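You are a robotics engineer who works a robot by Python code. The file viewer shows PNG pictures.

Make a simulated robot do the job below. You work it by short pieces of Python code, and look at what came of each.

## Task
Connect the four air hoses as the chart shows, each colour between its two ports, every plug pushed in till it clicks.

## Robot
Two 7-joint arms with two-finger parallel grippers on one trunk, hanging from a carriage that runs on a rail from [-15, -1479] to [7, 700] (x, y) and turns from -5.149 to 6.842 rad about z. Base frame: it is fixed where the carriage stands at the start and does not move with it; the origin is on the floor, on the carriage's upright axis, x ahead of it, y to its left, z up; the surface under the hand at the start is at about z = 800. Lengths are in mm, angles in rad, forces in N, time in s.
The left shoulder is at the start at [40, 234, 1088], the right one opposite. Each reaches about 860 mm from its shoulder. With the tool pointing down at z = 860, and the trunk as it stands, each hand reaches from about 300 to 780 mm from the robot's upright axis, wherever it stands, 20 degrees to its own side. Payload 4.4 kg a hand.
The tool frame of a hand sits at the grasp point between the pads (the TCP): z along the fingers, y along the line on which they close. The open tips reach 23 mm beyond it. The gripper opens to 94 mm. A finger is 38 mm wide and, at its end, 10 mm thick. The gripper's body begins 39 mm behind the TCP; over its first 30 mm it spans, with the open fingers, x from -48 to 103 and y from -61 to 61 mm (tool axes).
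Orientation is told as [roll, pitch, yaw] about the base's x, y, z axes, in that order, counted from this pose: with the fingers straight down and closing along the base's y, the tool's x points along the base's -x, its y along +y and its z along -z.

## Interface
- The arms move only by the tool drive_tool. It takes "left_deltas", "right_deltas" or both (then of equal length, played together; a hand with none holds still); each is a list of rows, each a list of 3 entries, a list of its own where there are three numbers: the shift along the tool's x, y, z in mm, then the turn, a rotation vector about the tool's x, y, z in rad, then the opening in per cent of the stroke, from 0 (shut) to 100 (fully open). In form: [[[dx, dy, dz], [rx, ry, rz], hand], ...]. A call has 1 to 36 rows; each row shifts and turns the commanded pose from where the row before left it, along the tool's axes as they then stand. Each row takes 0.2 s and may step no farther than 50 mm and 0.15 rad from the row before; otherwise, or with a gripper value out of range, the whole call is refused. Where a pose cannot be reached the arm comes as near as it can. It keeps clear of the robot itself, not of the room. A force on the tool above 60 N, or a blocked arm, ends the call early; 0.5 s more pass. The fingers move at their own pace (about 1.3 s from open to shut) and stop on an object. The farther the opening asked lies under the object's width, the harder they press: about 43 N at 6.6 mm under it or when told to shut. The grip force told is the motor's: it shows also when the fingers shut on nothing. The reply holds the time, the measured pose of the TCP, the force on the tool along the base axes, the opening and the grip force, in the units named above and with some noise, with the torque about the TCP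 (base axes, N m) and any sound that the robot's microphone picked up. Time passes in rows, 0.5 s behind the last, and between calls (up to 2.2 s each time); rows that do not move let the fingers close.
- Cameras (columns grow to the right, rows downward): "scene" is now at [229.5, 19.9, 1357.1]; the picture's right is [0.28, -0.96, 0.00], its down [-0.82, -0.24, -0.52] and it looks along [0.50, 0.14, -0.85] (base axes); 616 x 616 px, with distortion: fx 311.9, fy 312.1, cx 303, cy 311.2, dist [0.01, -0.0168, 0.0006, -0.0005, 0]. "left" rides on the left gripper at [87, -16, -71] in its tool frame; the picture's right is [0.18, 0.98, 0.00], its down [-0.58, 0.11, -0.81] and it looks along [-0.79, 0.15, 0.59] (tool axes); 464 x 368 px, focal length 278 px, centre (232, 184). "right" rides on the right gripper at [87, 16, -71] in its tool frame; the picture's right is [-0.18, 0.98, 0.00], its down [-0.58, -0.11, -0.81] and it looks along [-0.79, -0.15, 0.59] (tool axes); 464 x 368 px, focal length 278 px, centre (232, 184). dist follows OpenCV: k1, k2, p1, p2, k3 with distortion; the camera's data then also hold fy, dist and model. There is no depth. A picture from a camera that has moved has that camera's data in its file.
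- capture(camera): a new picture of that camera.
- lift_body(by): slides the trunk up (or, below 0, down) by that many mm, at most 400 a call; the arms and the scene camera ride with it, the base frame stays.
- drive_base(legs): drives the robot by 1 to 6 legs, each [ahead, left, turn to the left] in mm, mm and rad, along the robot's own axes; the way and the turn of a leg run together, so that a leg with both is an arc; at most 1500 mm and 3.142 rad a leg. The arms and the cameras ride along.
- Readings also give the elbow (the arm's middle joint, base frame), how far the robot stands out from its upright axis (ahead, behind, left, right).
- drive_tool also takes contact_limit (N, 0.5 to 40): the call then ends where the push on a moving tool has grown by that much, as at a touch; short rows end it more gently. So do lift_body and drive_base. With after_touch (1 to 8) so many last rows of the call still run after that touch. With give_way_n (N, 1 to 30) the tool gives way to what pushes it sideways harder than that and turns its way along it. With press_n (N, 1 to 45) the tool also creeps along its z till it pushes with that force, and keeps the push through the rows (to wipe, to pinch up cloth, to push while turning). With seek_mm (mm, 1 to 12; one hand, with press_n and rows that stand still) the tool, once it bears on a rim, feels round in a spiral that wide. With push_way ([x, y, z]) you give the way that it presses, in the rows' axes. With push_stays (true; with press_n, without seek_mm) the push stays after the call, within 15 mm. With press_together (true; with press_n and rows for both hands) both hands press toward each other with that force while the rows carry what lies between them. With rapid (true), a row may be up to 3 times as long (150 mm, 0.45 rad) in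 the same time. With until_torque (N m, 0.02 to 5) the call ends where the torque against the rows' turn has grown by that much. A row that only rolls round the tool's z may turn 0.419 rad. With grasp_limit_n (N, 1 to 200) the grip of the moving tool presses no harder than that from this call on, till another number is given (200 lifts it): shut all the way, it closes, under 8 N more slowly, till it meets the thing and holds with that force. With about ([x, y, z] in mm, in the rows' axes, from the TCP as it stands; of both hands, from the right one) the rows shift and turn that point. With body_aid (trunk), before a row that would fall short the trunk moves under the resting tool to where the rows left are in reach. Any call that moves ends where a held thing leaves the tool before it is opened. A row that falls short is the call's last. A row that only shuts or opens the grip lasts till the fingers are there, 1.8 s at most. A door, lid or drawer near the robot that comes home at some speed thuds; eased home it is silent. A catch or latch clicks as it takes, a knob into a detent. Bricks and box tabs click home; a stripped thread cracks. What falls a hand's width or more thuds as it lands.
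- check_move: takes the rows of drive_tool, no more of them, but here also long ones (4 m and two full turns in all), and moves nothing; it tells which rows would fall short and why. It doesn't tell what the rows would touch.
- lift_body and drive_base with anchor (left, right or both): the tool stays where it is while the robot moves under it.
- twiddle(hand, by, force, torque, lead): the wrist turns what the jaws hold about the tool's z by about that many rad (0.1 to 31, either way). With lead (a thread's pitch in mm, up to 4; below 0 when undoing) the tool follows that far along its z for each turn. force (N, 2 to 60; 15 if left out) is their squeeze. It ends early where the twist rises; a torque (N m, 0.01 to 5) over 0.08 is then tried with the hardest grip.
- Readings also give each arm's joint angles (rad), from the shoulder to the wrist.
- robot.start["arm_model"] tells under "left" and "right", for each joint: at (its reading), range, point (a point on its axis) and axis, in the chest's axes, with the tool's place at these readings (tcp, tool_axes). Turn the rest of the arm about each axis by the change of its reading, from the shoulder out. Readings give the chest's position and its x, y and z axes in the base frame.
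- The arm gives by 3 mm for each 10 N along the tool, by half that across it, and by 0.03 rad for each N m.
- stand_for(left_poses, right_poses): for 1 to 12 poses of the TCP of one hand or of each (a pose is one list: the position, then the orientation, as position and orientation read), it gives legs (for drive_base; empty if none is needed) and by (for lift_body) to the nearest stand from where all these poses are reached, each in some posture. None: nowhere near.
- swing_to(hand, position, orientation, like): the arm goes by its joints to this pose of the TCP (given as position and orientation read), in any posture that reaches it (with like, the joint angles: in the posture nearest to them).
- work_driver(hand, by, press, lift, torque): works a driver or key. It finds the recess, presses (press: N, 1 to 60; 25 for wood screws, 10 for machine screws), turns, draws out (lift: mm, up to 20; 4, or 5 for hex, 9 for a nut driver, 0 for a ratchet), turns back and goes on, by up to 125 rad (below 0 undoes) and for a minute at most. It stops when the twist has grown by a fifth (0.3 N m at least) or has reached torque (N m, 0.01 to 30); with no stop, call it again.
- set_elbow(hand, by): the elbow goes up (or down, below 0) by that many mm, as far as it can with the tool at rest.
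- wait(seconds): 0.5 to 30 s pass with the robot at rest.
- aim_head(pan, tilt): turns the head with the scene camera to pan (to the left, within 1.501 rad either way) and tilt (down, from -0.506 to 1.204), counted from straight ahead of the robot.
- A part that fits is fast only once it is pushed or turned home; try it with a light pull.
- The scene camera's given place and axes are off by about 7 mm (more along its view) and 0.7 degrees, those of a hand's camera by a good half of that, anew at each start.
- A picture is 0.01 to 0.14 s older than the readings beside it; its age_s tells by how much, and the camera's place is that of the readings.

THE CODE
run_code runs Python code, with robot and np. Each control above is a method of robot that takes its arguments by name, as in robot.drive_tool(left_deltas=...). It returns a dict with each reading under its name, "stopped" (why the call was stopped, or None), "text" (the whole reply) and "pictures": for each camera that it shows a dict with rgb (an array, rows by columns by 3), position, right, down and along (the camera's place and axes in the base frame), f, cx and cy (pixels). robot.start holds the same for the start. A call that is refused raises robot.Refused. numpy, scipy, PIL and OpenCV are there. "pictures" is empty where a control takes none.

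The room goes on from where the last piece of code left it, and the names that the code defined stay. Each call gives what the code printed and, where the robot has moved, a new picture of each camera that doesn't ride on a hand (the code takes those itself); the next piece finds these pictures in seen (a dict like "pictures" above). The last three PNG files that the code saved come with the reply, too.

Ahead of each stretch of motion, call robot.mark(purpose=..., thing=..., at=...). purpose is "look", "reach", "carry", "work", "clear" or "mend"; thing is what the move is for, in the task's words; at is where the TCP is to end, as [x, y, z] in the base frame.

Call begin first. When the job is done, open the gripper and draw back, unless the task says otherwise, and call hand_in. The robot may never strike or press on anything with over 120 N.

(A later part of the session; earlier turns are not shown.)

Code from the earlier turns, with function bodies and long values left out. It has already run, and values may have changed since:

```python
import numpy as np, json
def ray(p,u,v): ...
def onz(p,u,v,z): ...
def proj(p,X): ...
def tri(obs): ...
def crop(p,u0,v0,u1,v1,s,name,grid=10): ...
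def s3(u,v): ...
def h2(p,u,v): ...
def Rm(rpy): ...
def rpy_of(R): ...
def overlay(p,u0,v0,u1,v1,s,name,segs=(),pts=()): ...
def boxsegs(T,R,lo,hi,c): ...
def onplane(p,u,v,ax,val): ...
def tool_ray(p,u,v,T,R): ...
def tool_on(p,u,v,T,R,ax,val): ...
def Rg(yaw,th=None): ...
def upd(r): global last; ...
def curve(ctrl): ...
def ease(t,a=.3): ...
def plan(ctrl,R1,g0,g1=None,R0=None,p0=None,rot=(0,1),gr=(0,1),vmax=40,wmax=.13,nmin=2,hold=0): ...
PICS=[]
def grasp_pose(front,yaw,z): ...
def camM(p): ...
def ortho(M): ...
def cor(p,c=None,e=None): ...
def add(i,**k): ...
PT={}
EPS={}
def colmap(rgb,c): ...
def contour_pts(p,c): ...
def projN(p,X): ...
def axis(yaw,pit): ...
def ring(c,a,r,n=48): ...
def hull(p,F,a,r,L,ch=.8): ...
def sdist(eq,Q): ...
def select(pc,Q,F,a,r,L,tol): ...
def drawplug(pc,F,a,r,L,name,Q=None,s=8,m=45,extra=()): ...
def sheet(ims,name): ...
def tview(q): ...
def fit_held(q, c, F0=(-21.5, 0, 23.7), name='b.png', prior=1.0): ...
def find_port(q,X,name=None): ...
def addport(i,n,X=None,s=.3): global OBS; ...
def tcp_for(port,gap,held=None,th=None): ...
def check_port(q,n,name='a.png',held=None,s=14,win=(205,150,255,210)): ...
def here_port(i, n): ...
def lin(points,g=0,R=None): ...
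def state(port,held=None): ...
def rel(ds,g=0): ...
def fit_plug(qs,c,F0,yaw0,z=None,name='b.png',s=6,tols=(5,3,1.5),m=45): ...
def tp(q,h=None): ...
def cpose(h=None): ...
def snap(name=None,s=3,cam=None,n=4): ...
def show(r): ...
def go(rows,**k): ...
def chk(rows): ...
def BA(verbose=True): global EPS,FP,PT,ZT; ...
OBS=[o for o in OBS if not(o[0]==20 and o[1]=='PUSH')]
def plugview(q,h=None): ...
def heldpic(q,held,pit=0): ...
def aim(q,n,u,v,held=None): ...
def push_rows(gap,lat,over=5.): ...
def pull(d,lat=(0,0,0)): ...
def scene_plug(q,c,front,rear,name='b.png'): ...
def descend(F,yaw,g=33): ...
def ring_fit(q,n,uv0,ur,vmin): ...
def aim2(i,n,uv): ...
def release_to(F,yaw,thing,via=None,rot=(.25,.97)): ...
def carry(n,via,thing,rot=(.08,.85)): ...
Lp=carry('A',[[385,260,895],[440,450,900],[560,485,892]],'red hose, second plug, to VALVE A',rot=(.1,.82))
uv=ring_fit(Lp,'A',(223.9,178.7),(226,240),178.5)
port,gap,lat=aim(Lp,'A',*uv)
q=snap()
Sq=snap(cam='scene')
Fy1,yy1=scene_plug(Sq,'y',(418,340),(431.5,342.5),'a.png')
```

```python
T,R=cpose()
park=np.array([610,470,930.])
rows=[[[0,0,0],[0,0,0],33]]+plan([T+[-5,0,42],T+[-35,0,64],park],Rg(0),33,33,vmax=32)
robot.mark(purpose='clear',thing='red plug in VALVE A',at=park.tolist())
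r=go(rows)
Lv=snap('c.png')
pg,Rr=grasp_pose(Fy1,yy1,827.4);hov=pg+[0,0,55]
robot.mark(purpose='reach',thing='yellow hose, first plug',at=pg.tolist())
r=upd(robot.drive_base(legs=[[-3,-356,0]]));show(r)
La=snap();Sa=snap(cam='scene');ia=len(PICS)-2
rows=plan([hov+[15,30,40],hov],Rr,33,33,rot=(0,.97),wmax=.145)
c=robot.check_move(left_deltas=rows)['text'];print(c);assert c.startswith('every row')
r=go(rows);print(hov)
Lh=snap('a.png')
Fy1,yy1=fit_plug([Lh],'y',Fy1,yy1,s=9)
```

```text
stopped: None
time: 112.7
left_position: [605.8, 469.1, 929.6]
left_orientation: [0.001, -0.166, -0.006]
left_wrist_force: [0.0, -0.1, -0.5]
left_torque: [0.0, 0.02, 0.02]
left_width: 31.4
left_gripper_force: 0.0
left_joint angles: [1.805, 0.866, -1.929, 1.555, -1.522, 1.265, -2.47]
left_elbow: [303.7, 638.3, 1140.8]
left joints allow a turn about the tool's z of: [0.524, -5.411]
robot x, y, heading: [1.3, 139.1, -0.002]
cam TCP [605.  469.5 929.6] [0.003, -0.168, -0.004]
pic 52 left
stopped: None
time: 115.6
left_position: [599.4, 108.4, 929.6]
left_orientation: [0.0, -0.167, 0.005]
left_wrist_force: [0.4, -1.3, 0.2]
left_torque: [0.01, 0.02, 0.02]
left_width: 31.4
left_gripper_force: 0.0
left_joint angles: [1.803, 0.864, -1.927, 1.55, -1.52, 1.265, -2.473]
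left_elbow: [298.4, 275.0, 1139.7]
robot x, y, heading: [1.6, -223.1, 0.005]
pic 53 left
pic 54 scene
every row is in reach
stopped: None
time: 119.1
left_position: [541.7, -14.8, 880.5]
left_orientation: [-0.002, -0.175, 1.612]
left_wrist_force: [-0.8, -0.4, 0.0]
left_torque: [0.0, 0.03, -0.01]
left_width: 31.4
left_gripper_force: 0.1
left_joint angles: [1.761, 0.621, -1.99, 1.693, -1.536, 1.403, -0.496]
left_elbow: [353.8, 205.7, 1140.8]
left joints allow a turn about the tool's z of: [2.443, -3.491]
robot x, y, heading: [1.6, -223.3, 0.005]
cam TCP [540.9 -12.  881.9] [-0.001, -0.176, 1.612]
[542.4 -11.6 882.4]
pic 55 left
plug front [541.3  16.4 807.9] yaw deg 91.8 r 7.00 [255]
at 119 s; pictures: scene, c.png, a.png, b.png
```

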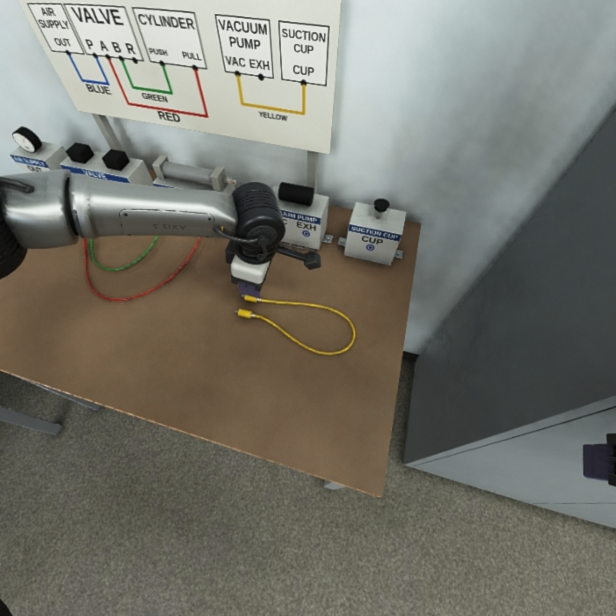

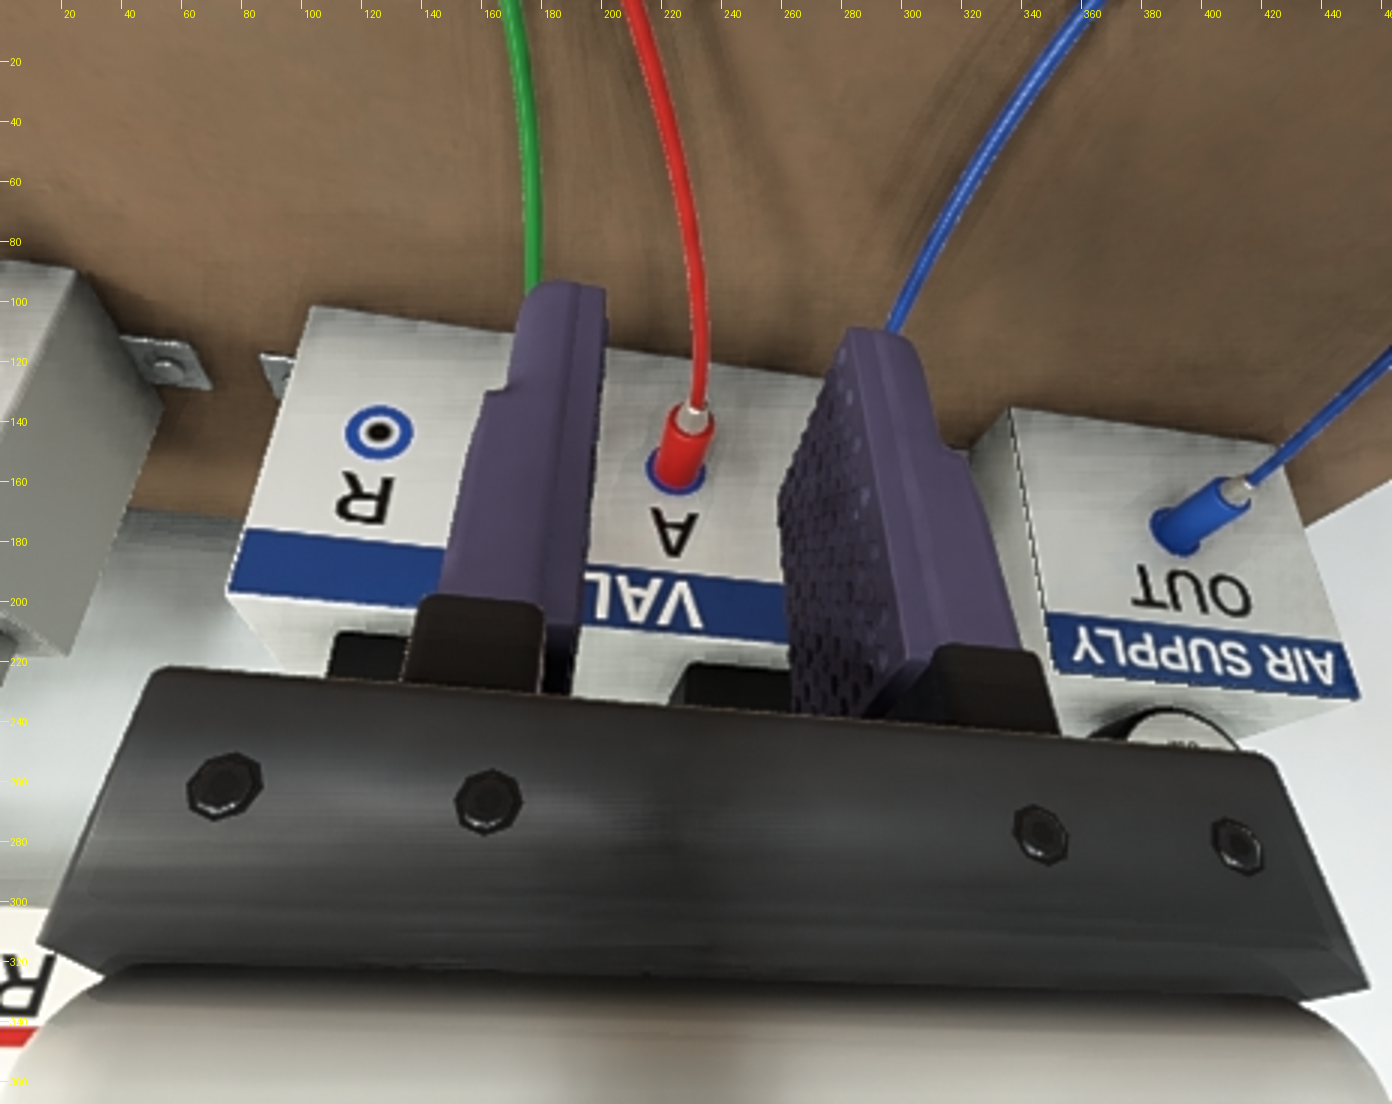

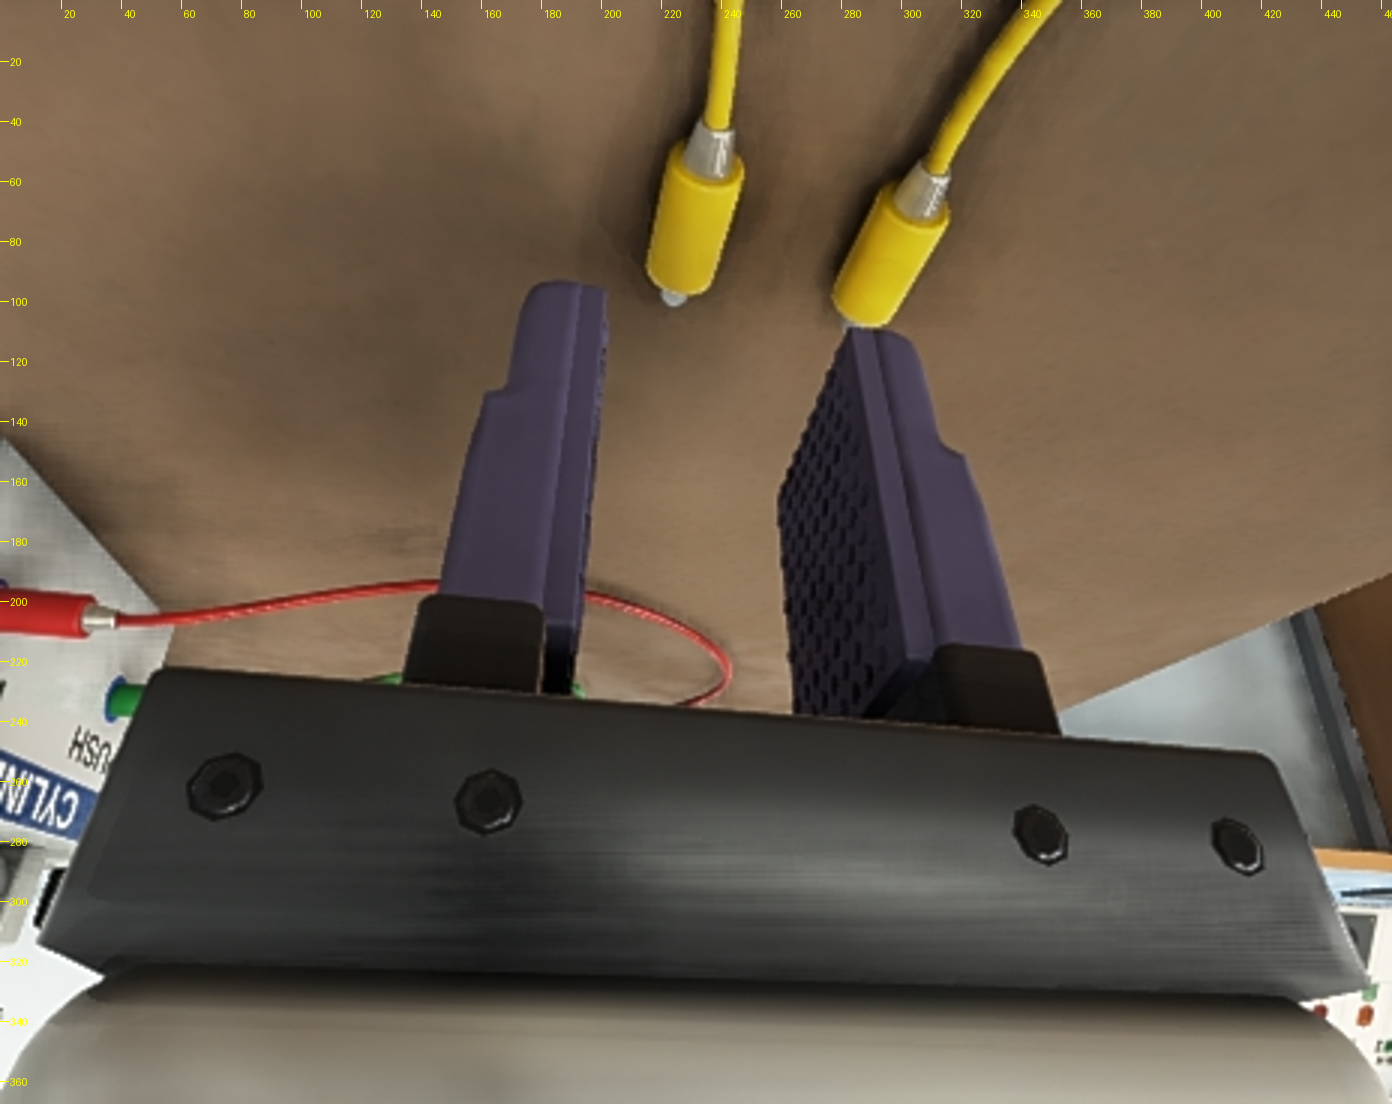

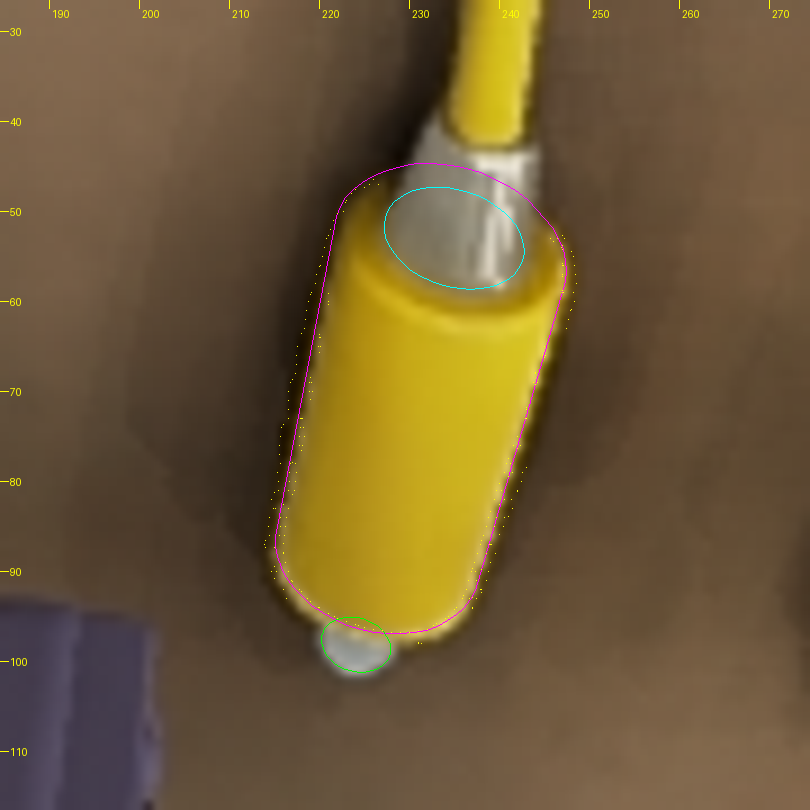

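```python
addport(53,'VAC');addport(53,'EXH')
for n in('VAC','EXH','CUP'): addport(54,n)
BA(False)
q,hd=descend(Fy1+[0,.4,0],yy1)
crop(La,0,0,464,250,3,'c.png',20)
```

```text
53 VAC [81.44, 139.69] pred [ 80.5 139.6] axes [17.7 23.6] [17.2 23.1]
53 EXH [3.05, 127.8] pred [ -4.9 128.6] axes [11.3 15.8] [17.3 26.3]
54 VAC [278.49, 226.64] pred [278.6 226.5] axes [6.5 9.1] [5.4 8. ]
54 EXH [305.98, 232.52] pred [306.  232.5] axes [6.8 9. ] [5.6 8. ]
54 CUP [370.28, 246.25] pred [370.5 246.3] axes [7.1 9.4] [5.9 8.3]
cost 74.7 478 {'left': array([-0.9, -1.9,  0.6, -4.6,  2.5,  1. ]), 'right': array([-4.4,  1.6,  0.7, -1.8,  8.8,  1.5]), 'scene': array([-1.9,  2.9, -3.4, -8.1,  2.8,  5.5])} k [  1.1  18.4  22.9 801.  845.1]
A [724.5 481.1 845.2] [0.5 0.3 0.5]
B [724.3 437.1 845.1] [0.4 0.3 0.5]
CUP [ 718.5 -215.9  845.1] [0.9 0.8 0.6]
EXH [719.8 -68.4 844.8] [0.7 0.6 0.6]
OUT [726.4 654.  844.9] [0.8 0.4 0.6]
P [724.9 524.9 845.1] [0.6 0.3 0.6]
PULL [721.9 163.9 845.2] [0.6 0.4 0.6]
PUSH [723.1 264.3 845.1] [0.6 0.3 0.6]
R [724.  393.1 845. ] [0.4 0.3 0.5]
VAC [720.3  -3.5 845.2] [0.7 0.5 0.6]
resid (53, 'VAC', np.float64(81.4440411049751), np.float64(139.6899860218407), 0.3) [ 1.1 -0.3]
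resid (53, 'EXH', np.float64(3.0488874303363143), np.float64(127.79988688533072), 0.3) [-3.4  0.4]
stopped: None
time: 121.4
left_position: [544.1, -11.4, 830.1]
left_orientation: [0.001, -0.174, 1.602]
left_wrist_force: [-0.1, 0.0, -0.4]
left_torque: [-0.04, -0.02, 0.02]
left_width: 12.2
left_gripper_force: 42.8
left_joint angles: [1.674, 0.607, -2.012, 1.653, -1.604, 1.335, -0.501]
left_elbow: [359.5, 197.0, 1114.2]
left joints allow a turn about the tool's z of: [2.443, -3.491]
robot x, y, heading: [1.6, -223.3, 0.005]
cam TCP [543.6 -10.  829.3] [-0.001, -0.176, 1.602]
aim [542.1  -8.9 827.3]
held by geometry [ 27.5   1.7 -21.8]
pic 56 left
at 121 s; pictures: scene, b.png, c.png
```

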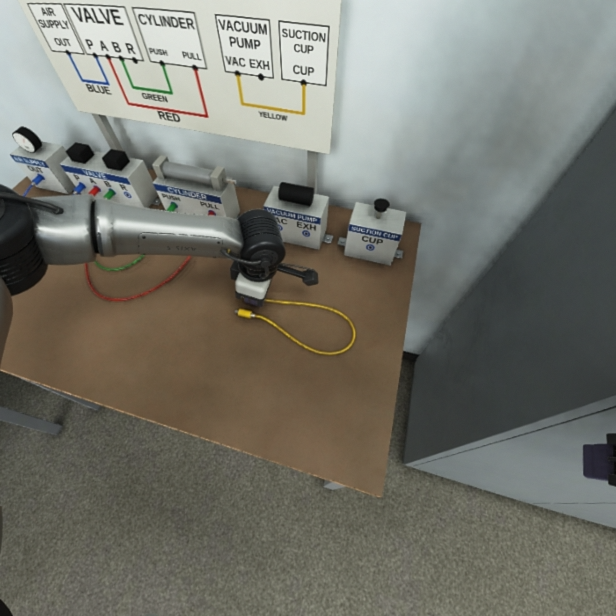

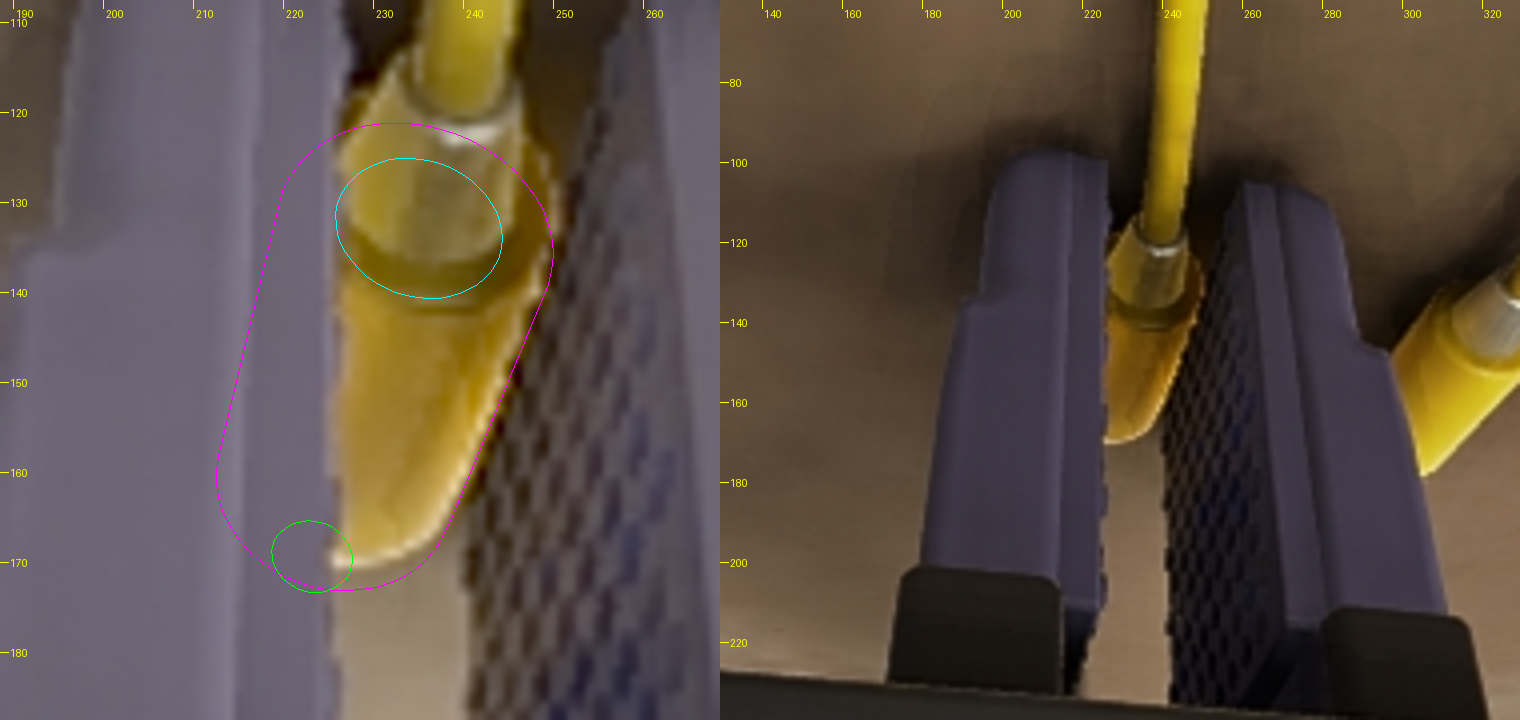

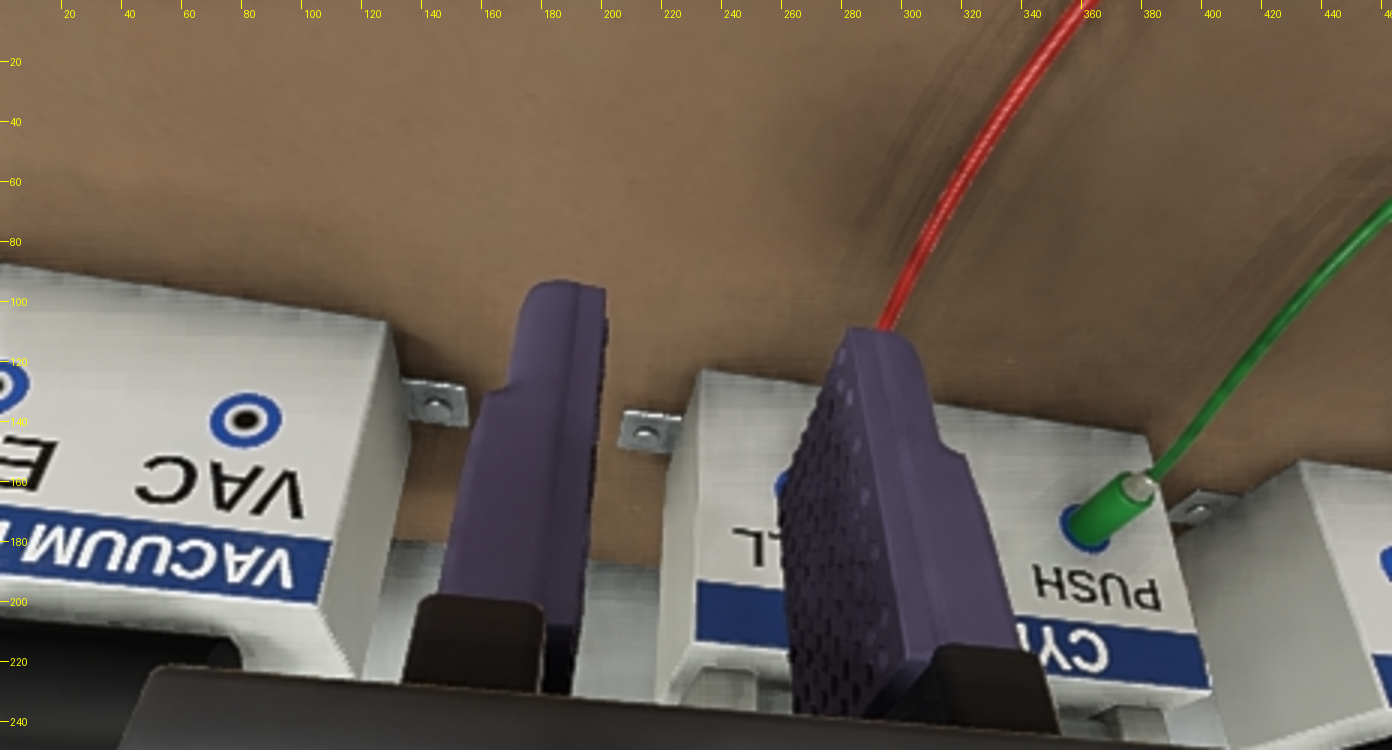

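```python
OBS=[o for o in OBS if not(o[0]==53 and o[1]=='EXH')];BA(False)
T,R=cpose()
robot.mark(purpose='mend',thing='yellow hose, first plug: deeper grip',at=(T+[0,0,-2.6]).tolist())
rows=[[[0,0,0],[0,0,0],22]]+rel([[-.3,0,-1.4],[-.3,0,-1.3]],22)+[[[0,0,0],[0,0,0],0]]
r=go(rows)
q=snap();sheet([heldpic(q,[25.6,0,-19.7]),crop(q,130,60,330,240,4,None,20)],'b.png')
```

```text
cost 40.9 476 {'left': array([-1. , -2. ,  0.7, -4.9,  3.4,  1.4]), 'right': array([-4.4,  1.6,  0.7, -1.7,  8.6,  1.6]), 'scene': array([-2.1,  2.9, -3.5, -8.1,  3. ,  5.7])} k [  1.1  18.4  22.9 801.  845.1]
A [724.5 481.1 845.2] [0.5 0.3 0.5]
B [724.3 437.1 845.2] [0.4 0.3 0.5]
CUP [ 718.3 -215.9  845.1] [0.9 0.7 0.6]
EXH [719.4 -68.7 845.2] [0.7 0.6 0.6]
OUT [726.4 653.9 844.9] [0.8 0.5 0.6]
P [724.9 525.  845.1] [0.6 0.3 0.6]
PULL [721.8 164.  845.2] [0.6 0.4 0.6]
PUSH [723.  264.3 845.1] [0.6 0.3 0.6]
R [724.  393.1 845. ] [0.4 0.3 0.5]
VAC [720.2  -2.9 845.1] [0.7 0.5 0.6]
stopped: None
time: 123.4
left_position: [542.9, -11.6, 825.9]
left_orientation: [0.001, -0.174, 1.602]
left_wrist_force: [0.3, -0.6, 0.2]
left_torque: [0.01, 0.0, 0.0]
left_width: 12.4
left_gripper_force: 42.5
left_joint angles: [1.667, 0.606, -2.014, 1.655, -1.609, 1.33, -0.497]
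left_elbow: [356.6, 200.1, 1109.4]
left joints allow a turn about the tool's z of: [2.443, -3.491]
robot x, y, heading: [1.6, -223.3, 0.005]
cam TCP [543.  -10.8 825.7] [-0.0, -0.176, 1.603]
pic 57 left
at 123 s; pictures: scene, b.png
```

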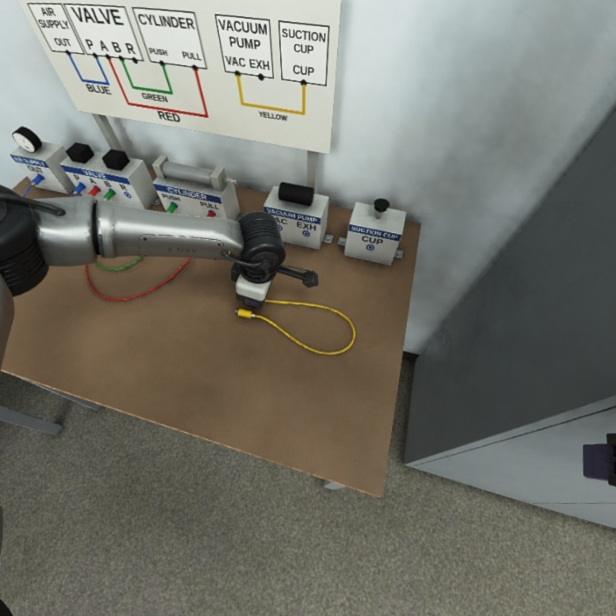

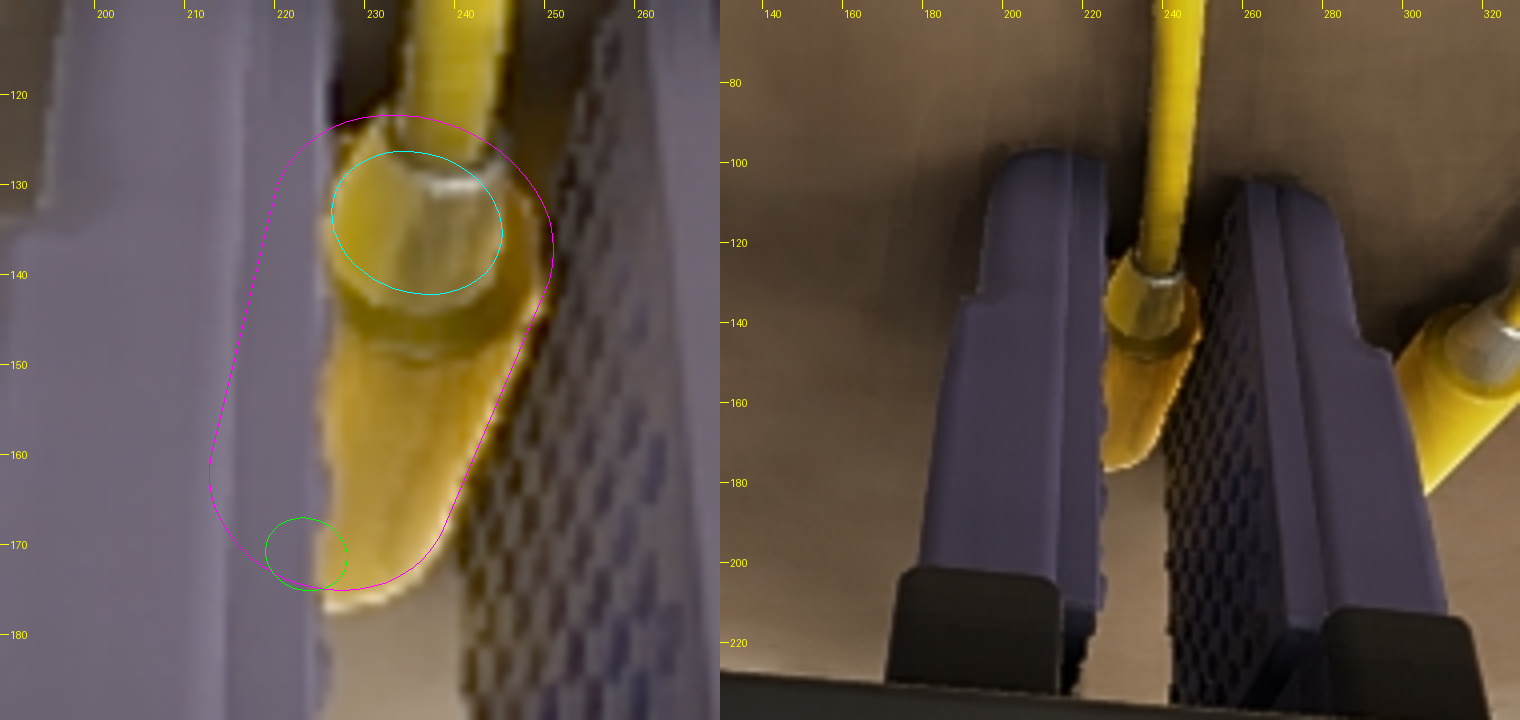

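```python
HELD=np.array([26.0,0,-18.8])
Lp=carry('CUP',[[595,-15,895],[622,-140,892]],'yellow hose, first plug, to SUCTION CUP',rot=(.08,.75))
```

```text
23 every row is in reach
stopped: None
time: 128.4
left_position: [674.2, -216.8, 864.7]
left_orientation: [-0.003, -0.168, -0.008]
left_wrist_force: [0.3, -0.5, 0.8]
left_torque: [0.0, 0.0, 0.0]
left_width: 12.4
left_gripper_force: 43.4
left_joint angles: [1.58, 0.061, -1.843, 0.929, -1.529, 1.246, -2.272]
left_elbow: [411.6, 2.4, 1085.5]
left joints allow a turn about the tool's z of: [0.698, -5.236]
robot x, y, heading: [1.6, -223.3, 0.005]
cam TCP [ 674.2 -215.3  864. ] [-0.002, -0.169, -0.008]
[ 674.3 -215.4  863.9]
pic 58 left
gap 18.3 port minus axis [-0.  -0.2  0.2]
at 128 s; pictures: scene, b.png, a.png
```

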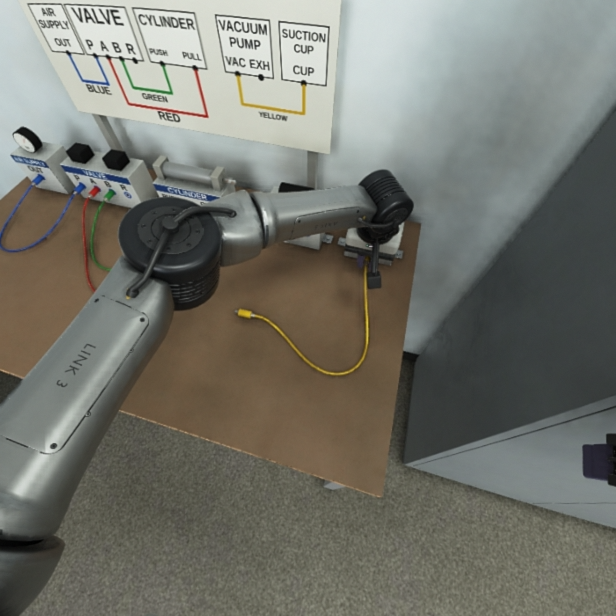

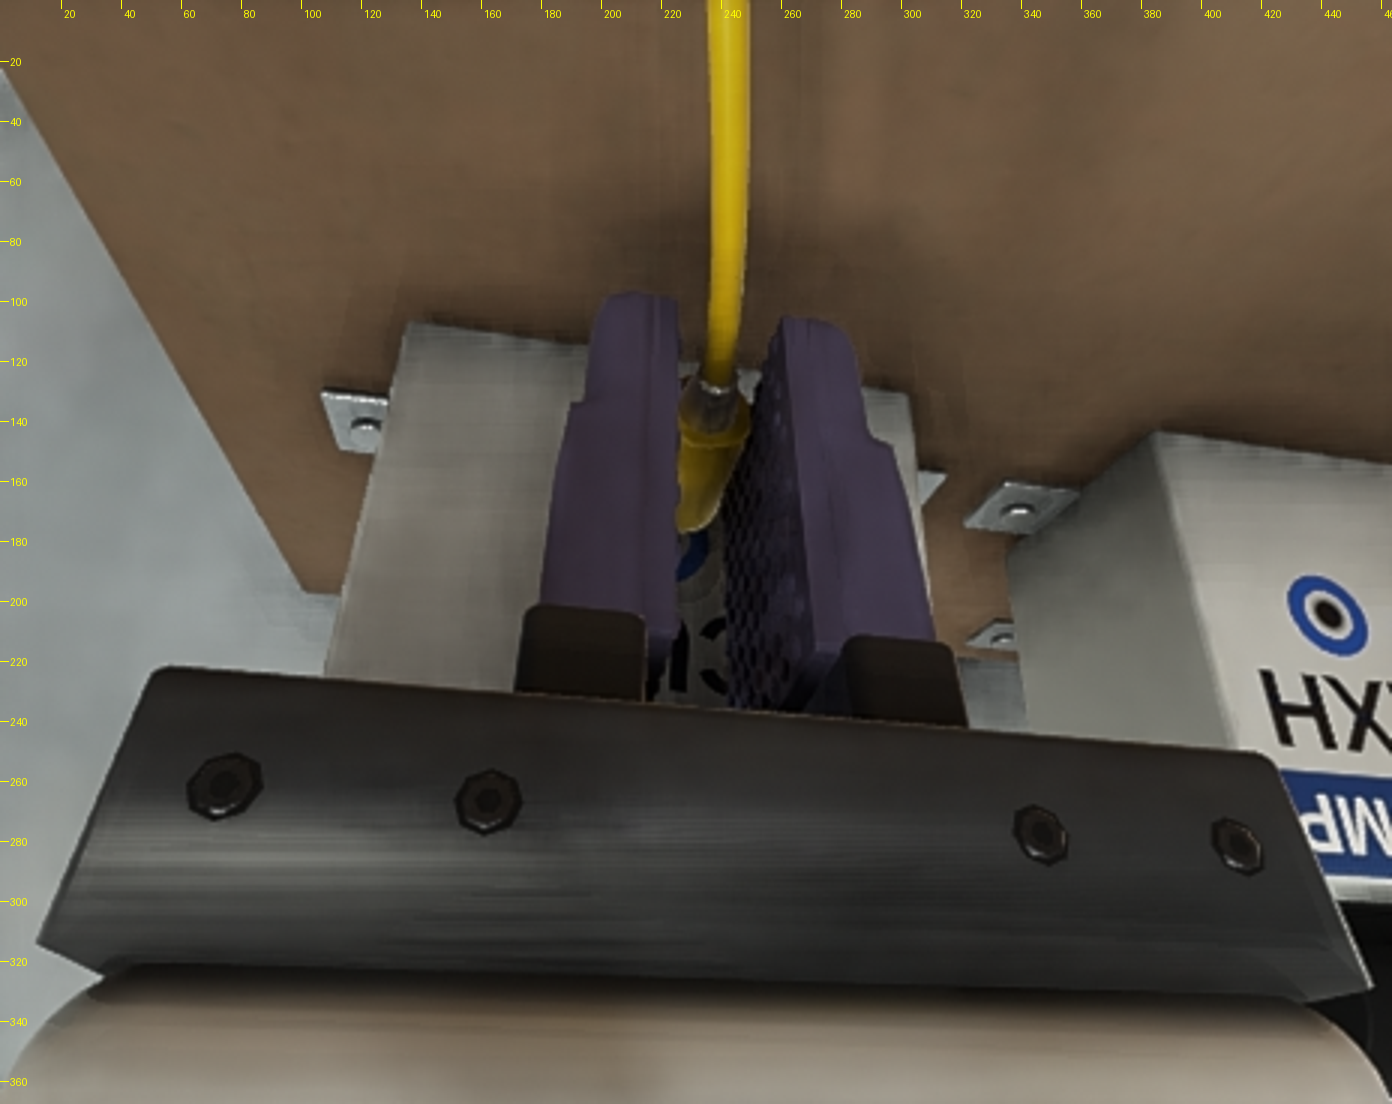

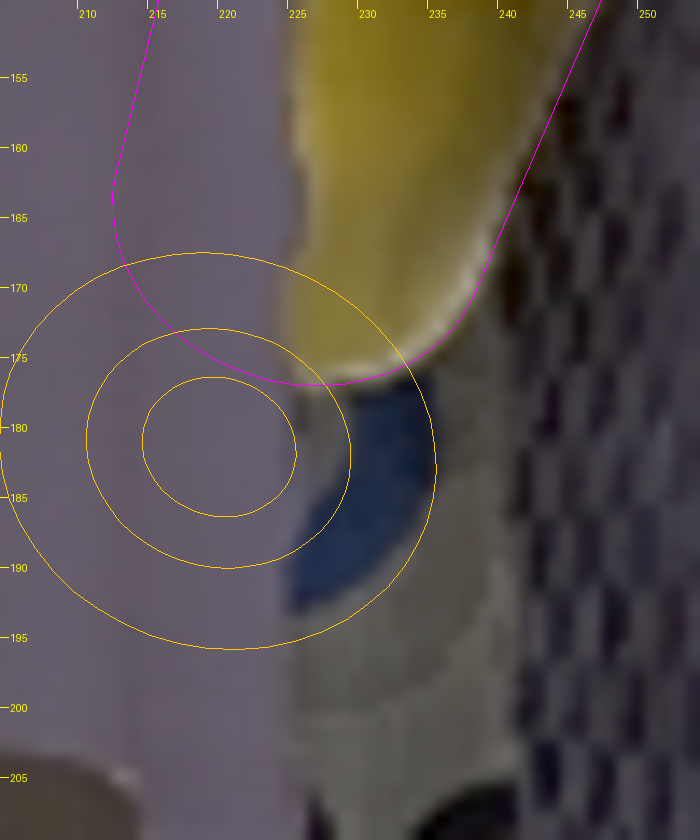

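```python
uv=ring_fit(Lp,'CUP',(220,179.3),(226,240),179)
add(58,CUP=(*uv,.4));addport(58,'EXH');BA(False)
port,gap,lat=aim2(58,'CUP',uv);aim(Lp,'CUP',*uv)
pc=cor(Lp,e=EPS[58]);print(onz(pc,136,106.7,ZT),onz(pc,302.7,131,ZT),onz(pc,385,143.3,ZT))
pc=cor(PICS[12],e=EPS[12]);print('OUT for comparison',onz(pc,139.3,107.7,ZT),onz(pc,304.3,130.7,ZT),PT['OUT'])
```

```text
ring at [220.17, 179.49] 34 mad 0.04
58 EXH [442.19, 204.62] pred [442.3 206.2] axes [19.7 31.3] [19.4 30.5]
cost 42.0 486 {'left': array([-1. , -2. ,  0.7, -4.8,  3.5,  1.8]), 'right': array([-4.4,  1.7,  0.7, -1.3,  8.4,  1.7]), 'scene': array([-2.2,  3. , -3.5, -8.2,  3.1,  6.1])} k [  1.1  18.4  22.9 800.9 845. ]
A [724.6 481.1 845.2] [0.5 0.3 0.5]
B [724.3 437.1 845.1] [0.4 0.3 0.5]
CUP [ 718.  -215.9  845. ] [0.7 0.5 0.6]
EXH [719.2 -68.8 845. ] [0.5 0.4 0.6]
OUT [726.6 654.  844.9] [0.8 0.4 0.6]
P [725.  525.  845.1] [0.6 0.3 0.6]
PULL [721.7 163.9 845.1] [0.5 0.3 0.6]
PUSH [723.  264.3 845.1] [0.6 0.3 0.6]
R [724.  393.1 845. ] [0.4 0.3 0.5]
VAC [720.   -2.9 845. ] [0.6 0.4 0.6]
port [ 718.  -215.9  844.9] TCP [ 674.4 -215.2  864.6] gap 17.7 lateral [-0.  -0.3 -0.8]
port [ 718.  -216.   844.1] gap 17.9 lateral [-0.  -0.3 -0.9]
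[ 717.8 -270.6  800.9] [ 718.7 -161.6  800.9] [719.6 -99.4 800.9]
OUT for comparison [727.  600.2 800.9] [727.7 708.  800.9] [726.6 654.  844.9]
at 128 s; pictures: none, as the robot has not moved
```

```python
robot.mark(purpose='work',thing='push yellow plug into SUCTION CUP CUP',at=tcp_for(port,0).tolist())
r=go(push_rows(gap+.3,np.array([0,-.3,-.7])),contact_limit=28);state(port)
q=snap();check_port(q,'CUP',win=(200,110,260,210),s=9)
```

```text
stopped: None
time: 131.3
left_position: [690.7, -215.6, 864.3]
left_orientation: [0.0, -0.16, -0.012]
left_wrist_force: [-16.1, 4.6, 5.6]
left_torque: [0.06, 0.17, 0.04]
left_width: 12.4
left_gripper_force: 43.5
left_joint angles: [1.557, -0.005, -1.824, 0.757, -1.506, 1.267, -2.386]
left_elbow: [409.5, -23.6, 1080.9]
left joints allow a turn about the tool's z of: [0.524, -5.411]
robot x, y, heading: [1.6, -223.3, 0.005]
heard: snap
cam TCP [ 690.8 -215.   864.7] [-0.001, -0.161, -0.011]
TCP [ 690.8 -215.   864.7] rpy [-0.001, -0.161, -0.011] gap 1.5 lateral [-0.  -0.6 -0.7]
pic 59 left
gap 1.5 port minus axis [-0.  -0.6 -0.6]
at 131 s; pictures: scene, a.png
```

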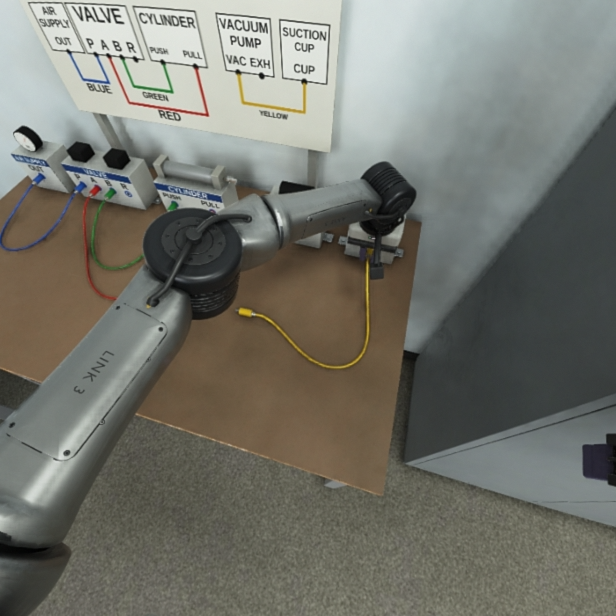

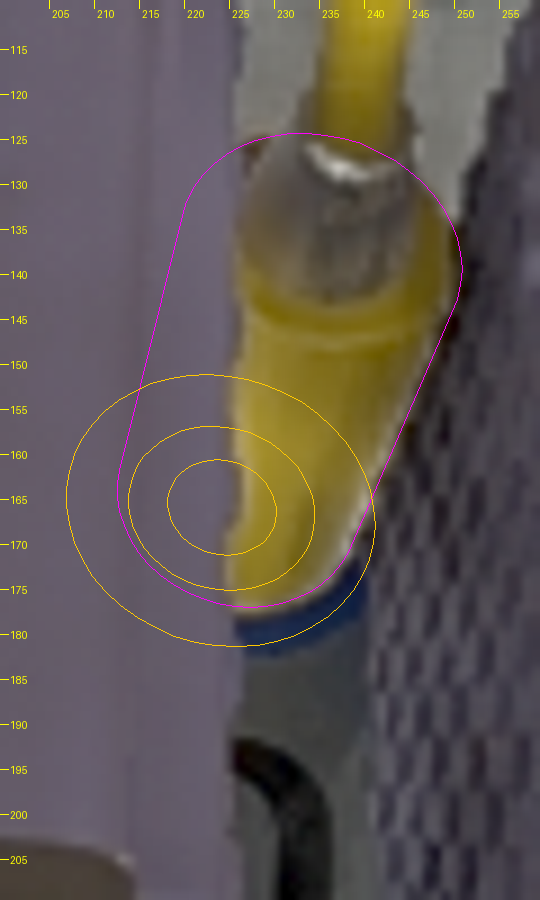

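```python
robot.mark(purpose='work',thing='light pull on yellow plug in SUCTION CUP CUP',at=[689,-215,864])
r=pull(9.3,(0,.3,0));state(port)
Sq=snap(cam='scene')
Fy2,yy2=scene_plug(Sq,'y',(239.5,312.5),(251.5,315),'b.png')
```

```text
stopped: None
time: 132.4
left_position: [690.3, -215.6, 863.9]
left_orientation: [-0.001, -0.175, -0.01]
left_wrist_force: [4.5, -0.2, -1.6]
left_mean force: [4.65, 0.51, -1.81]
left_torque: [0.01, 0.0, -0.01]
left_width: 12.4
left_gripper_force: 43.1
left_joint angles: [1.562, 0.016, -1.831, 0.808, -1.518, 1.251, -2.351]
left_elbow: [411.0, -16.6, 1078.1]
left joints allow a turn about the tool's z of: [0.524, -5.411]
robot x, y, heading: [1.6, -223.3, 0.005]
cam TCP [ 691.5 -215.7  864. ] [-0.002, -0.175, -0.011]
TCP [ 691.5 -215.7  864. ] rpy [-0.002, -0.175, -0.011] gap 0.5 lateral [ 0.   0.1 -0.3]
pic 60 scene
plug front [501.9  12.2 807.9] yaw deg 91.2 r 8.18 [46]
at 132 s; pictures: scene, b.png
```

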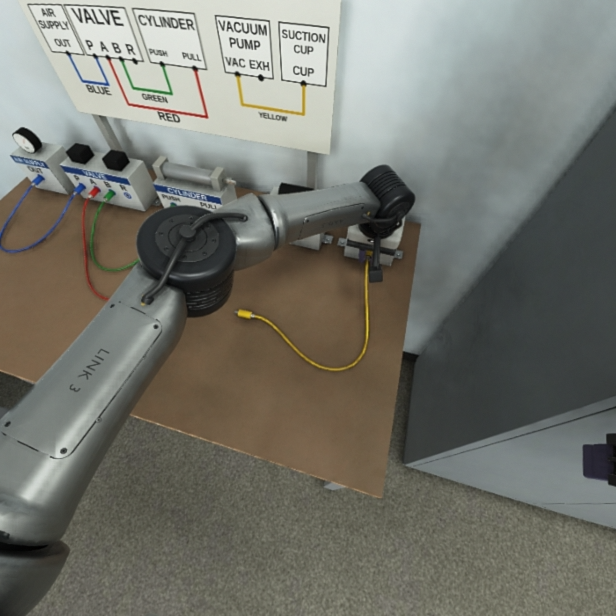

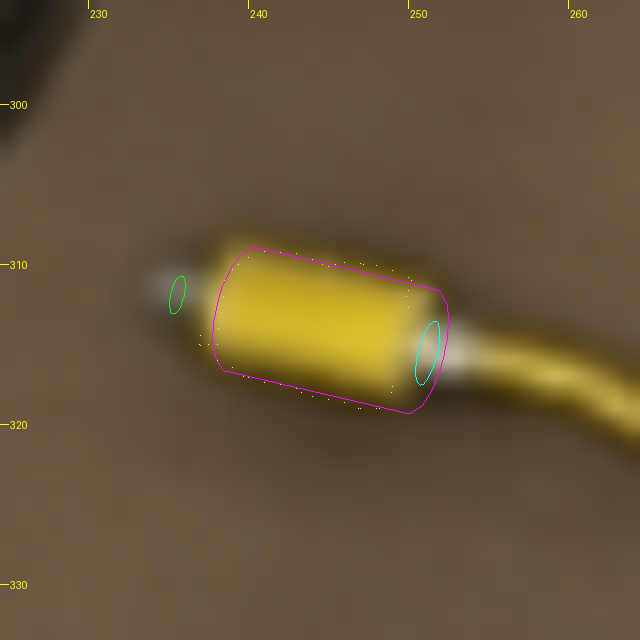

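```python
Fy2=Fy2+[2.5,2,0]
Lh=release_to(Fy2,yy2,'yellow hose, second plug',rot=(.25,.97))
Fy2,yy2=fit_plug([Lh],'y',Fy2-[2.5,0,0],yy2,s=9)
```

```text
21 every row is in reach
None 31.5
stopped: None
time: 138.7
left_position: [502.3, -11.4, 882.1]
left_orientation: [0.0, -0.17, 1.586]
left_wrist_force: [-0.2, 0.6, 0.5]
left_torque: [0.02, 0.0, -0.02]
left_width: 31.5
left_gripper_force: 0.1
left_joint angles: [1.778, 0.688, -1.997, 1.857, -1.569, 1.401, -0.421]
left_elbow: [336.8, 227.9, 1140.0]
left joints allow a turn about the tool's z of: [2.443, -3.316]
robot x, y, heading: [1.6, -223.3, 0.005]
cam TCP [502.4 -11.4 882.3] [0.0, -0.171, 1.587]
hover [504.9 -11.5 882.4]
pic 61 left
plug front [503.5  12.6 807.9] yaw deg 91.9 r 7.02 [240]
at 139 s; pictures: scene, a.png, b.png
```

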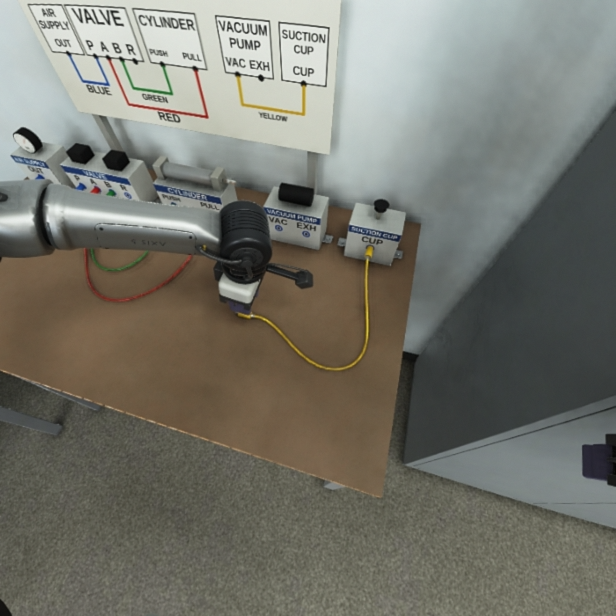

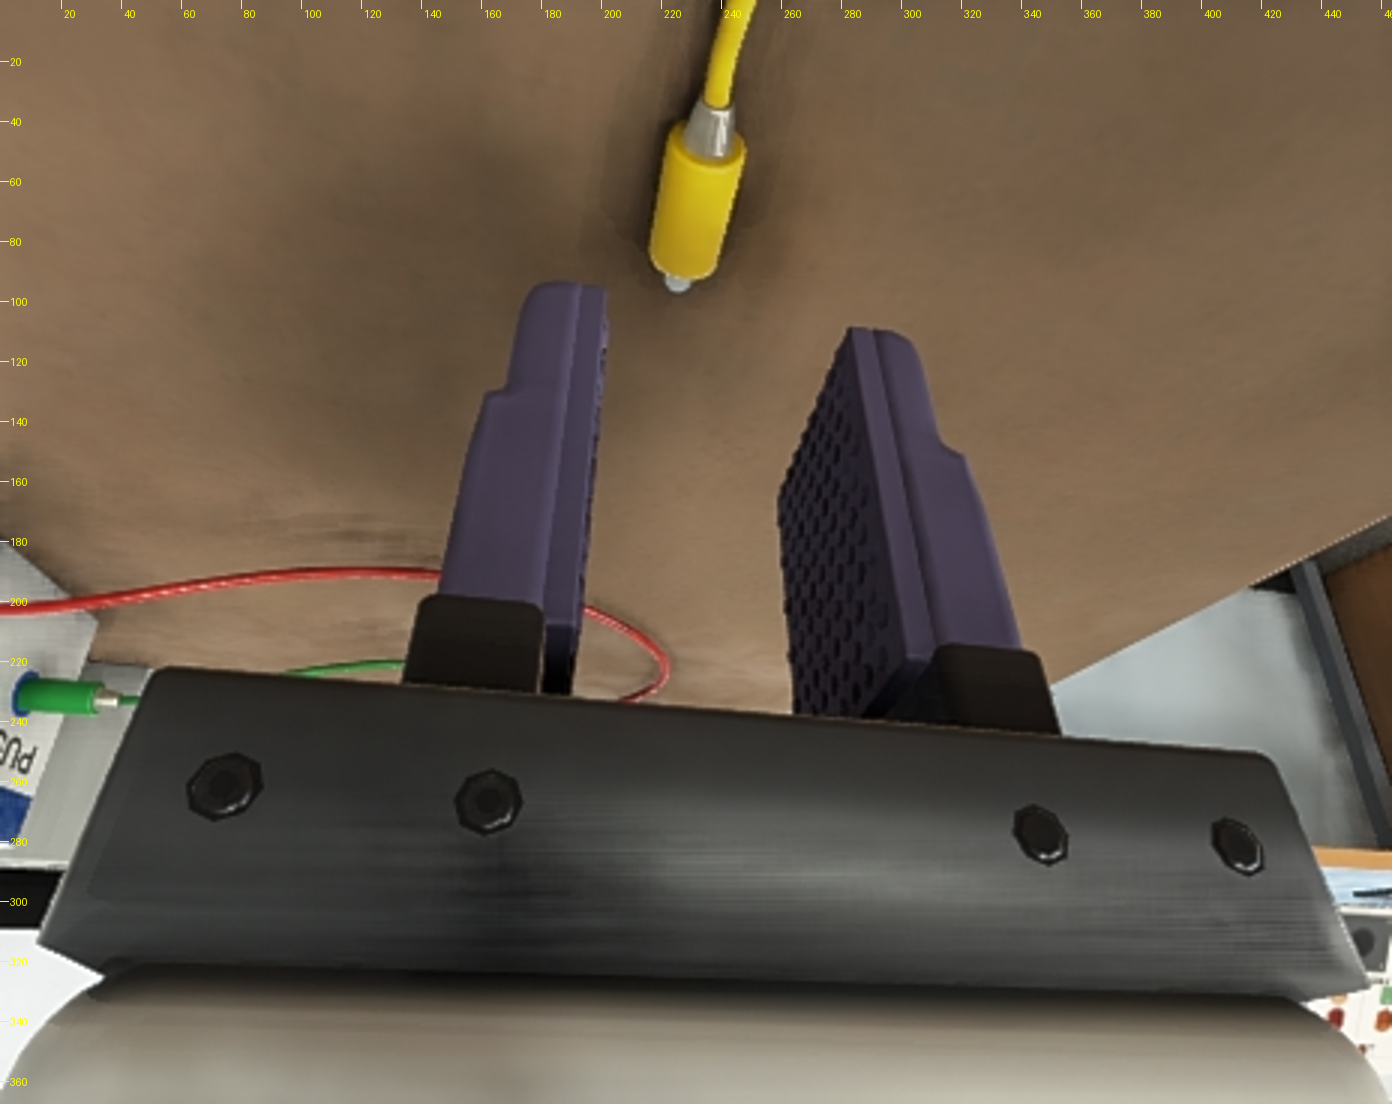

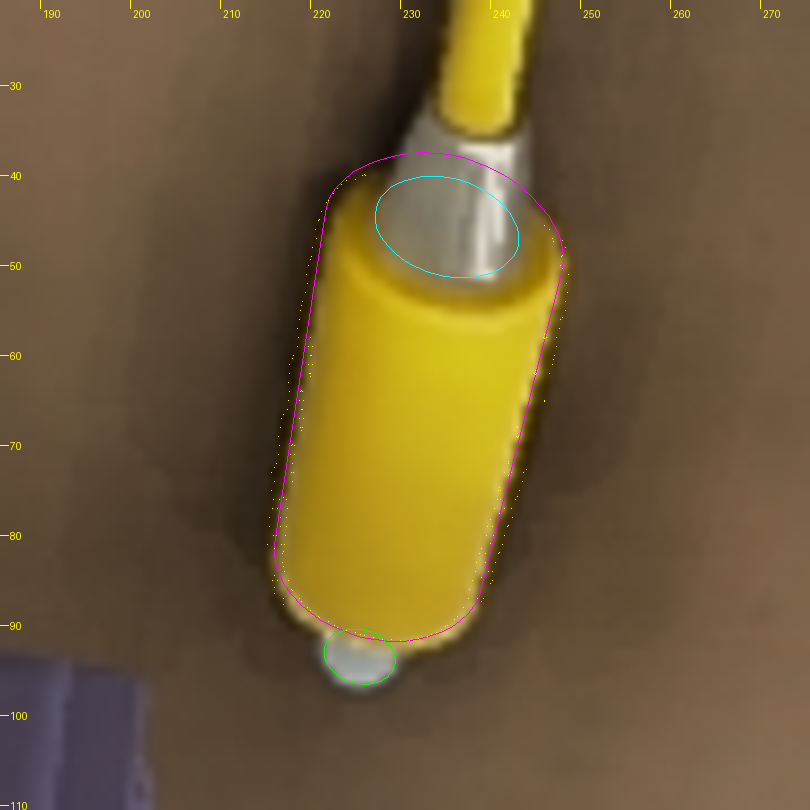

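```python
_gp=grasp_pose
grasp_pose=lambda F,y,z:_gp(F,y,z-.6)
q,hd=descend(Fy2+[0,.4,0],yy2)
```

```text
stopped: None
time: 140.9
left_position: [504.8, -13.2, 827.9]
left_orientation: [0.002, -0.18, 1.604]
left_wrist_force: [0.1, 0.2, 0.0]
left_torque: [0.01, 0.0, -0.01]
left_width: 12.0
left_gripper_force: 42.1
left_joint angles: [1.681, 0.658, -2.026, 1.81, -1.648, 1.34, -0.387]
left_elbow: [348.9, 216.4, 1114.5]
left joints allow a turn about the tool's z of: [2.618, -3.316]
robot x, y, heading: [1.6, -223.3, 0.005]
cam TCP [503.7 -11.5 827.9] [0.003, -0.182, 1.604]
aim [504.3 -12.7 826.7]
held by geometry [ 25.2  -0.2 -20.1]
pic 62 left
at 141 s; pictures: scene, b.png
```

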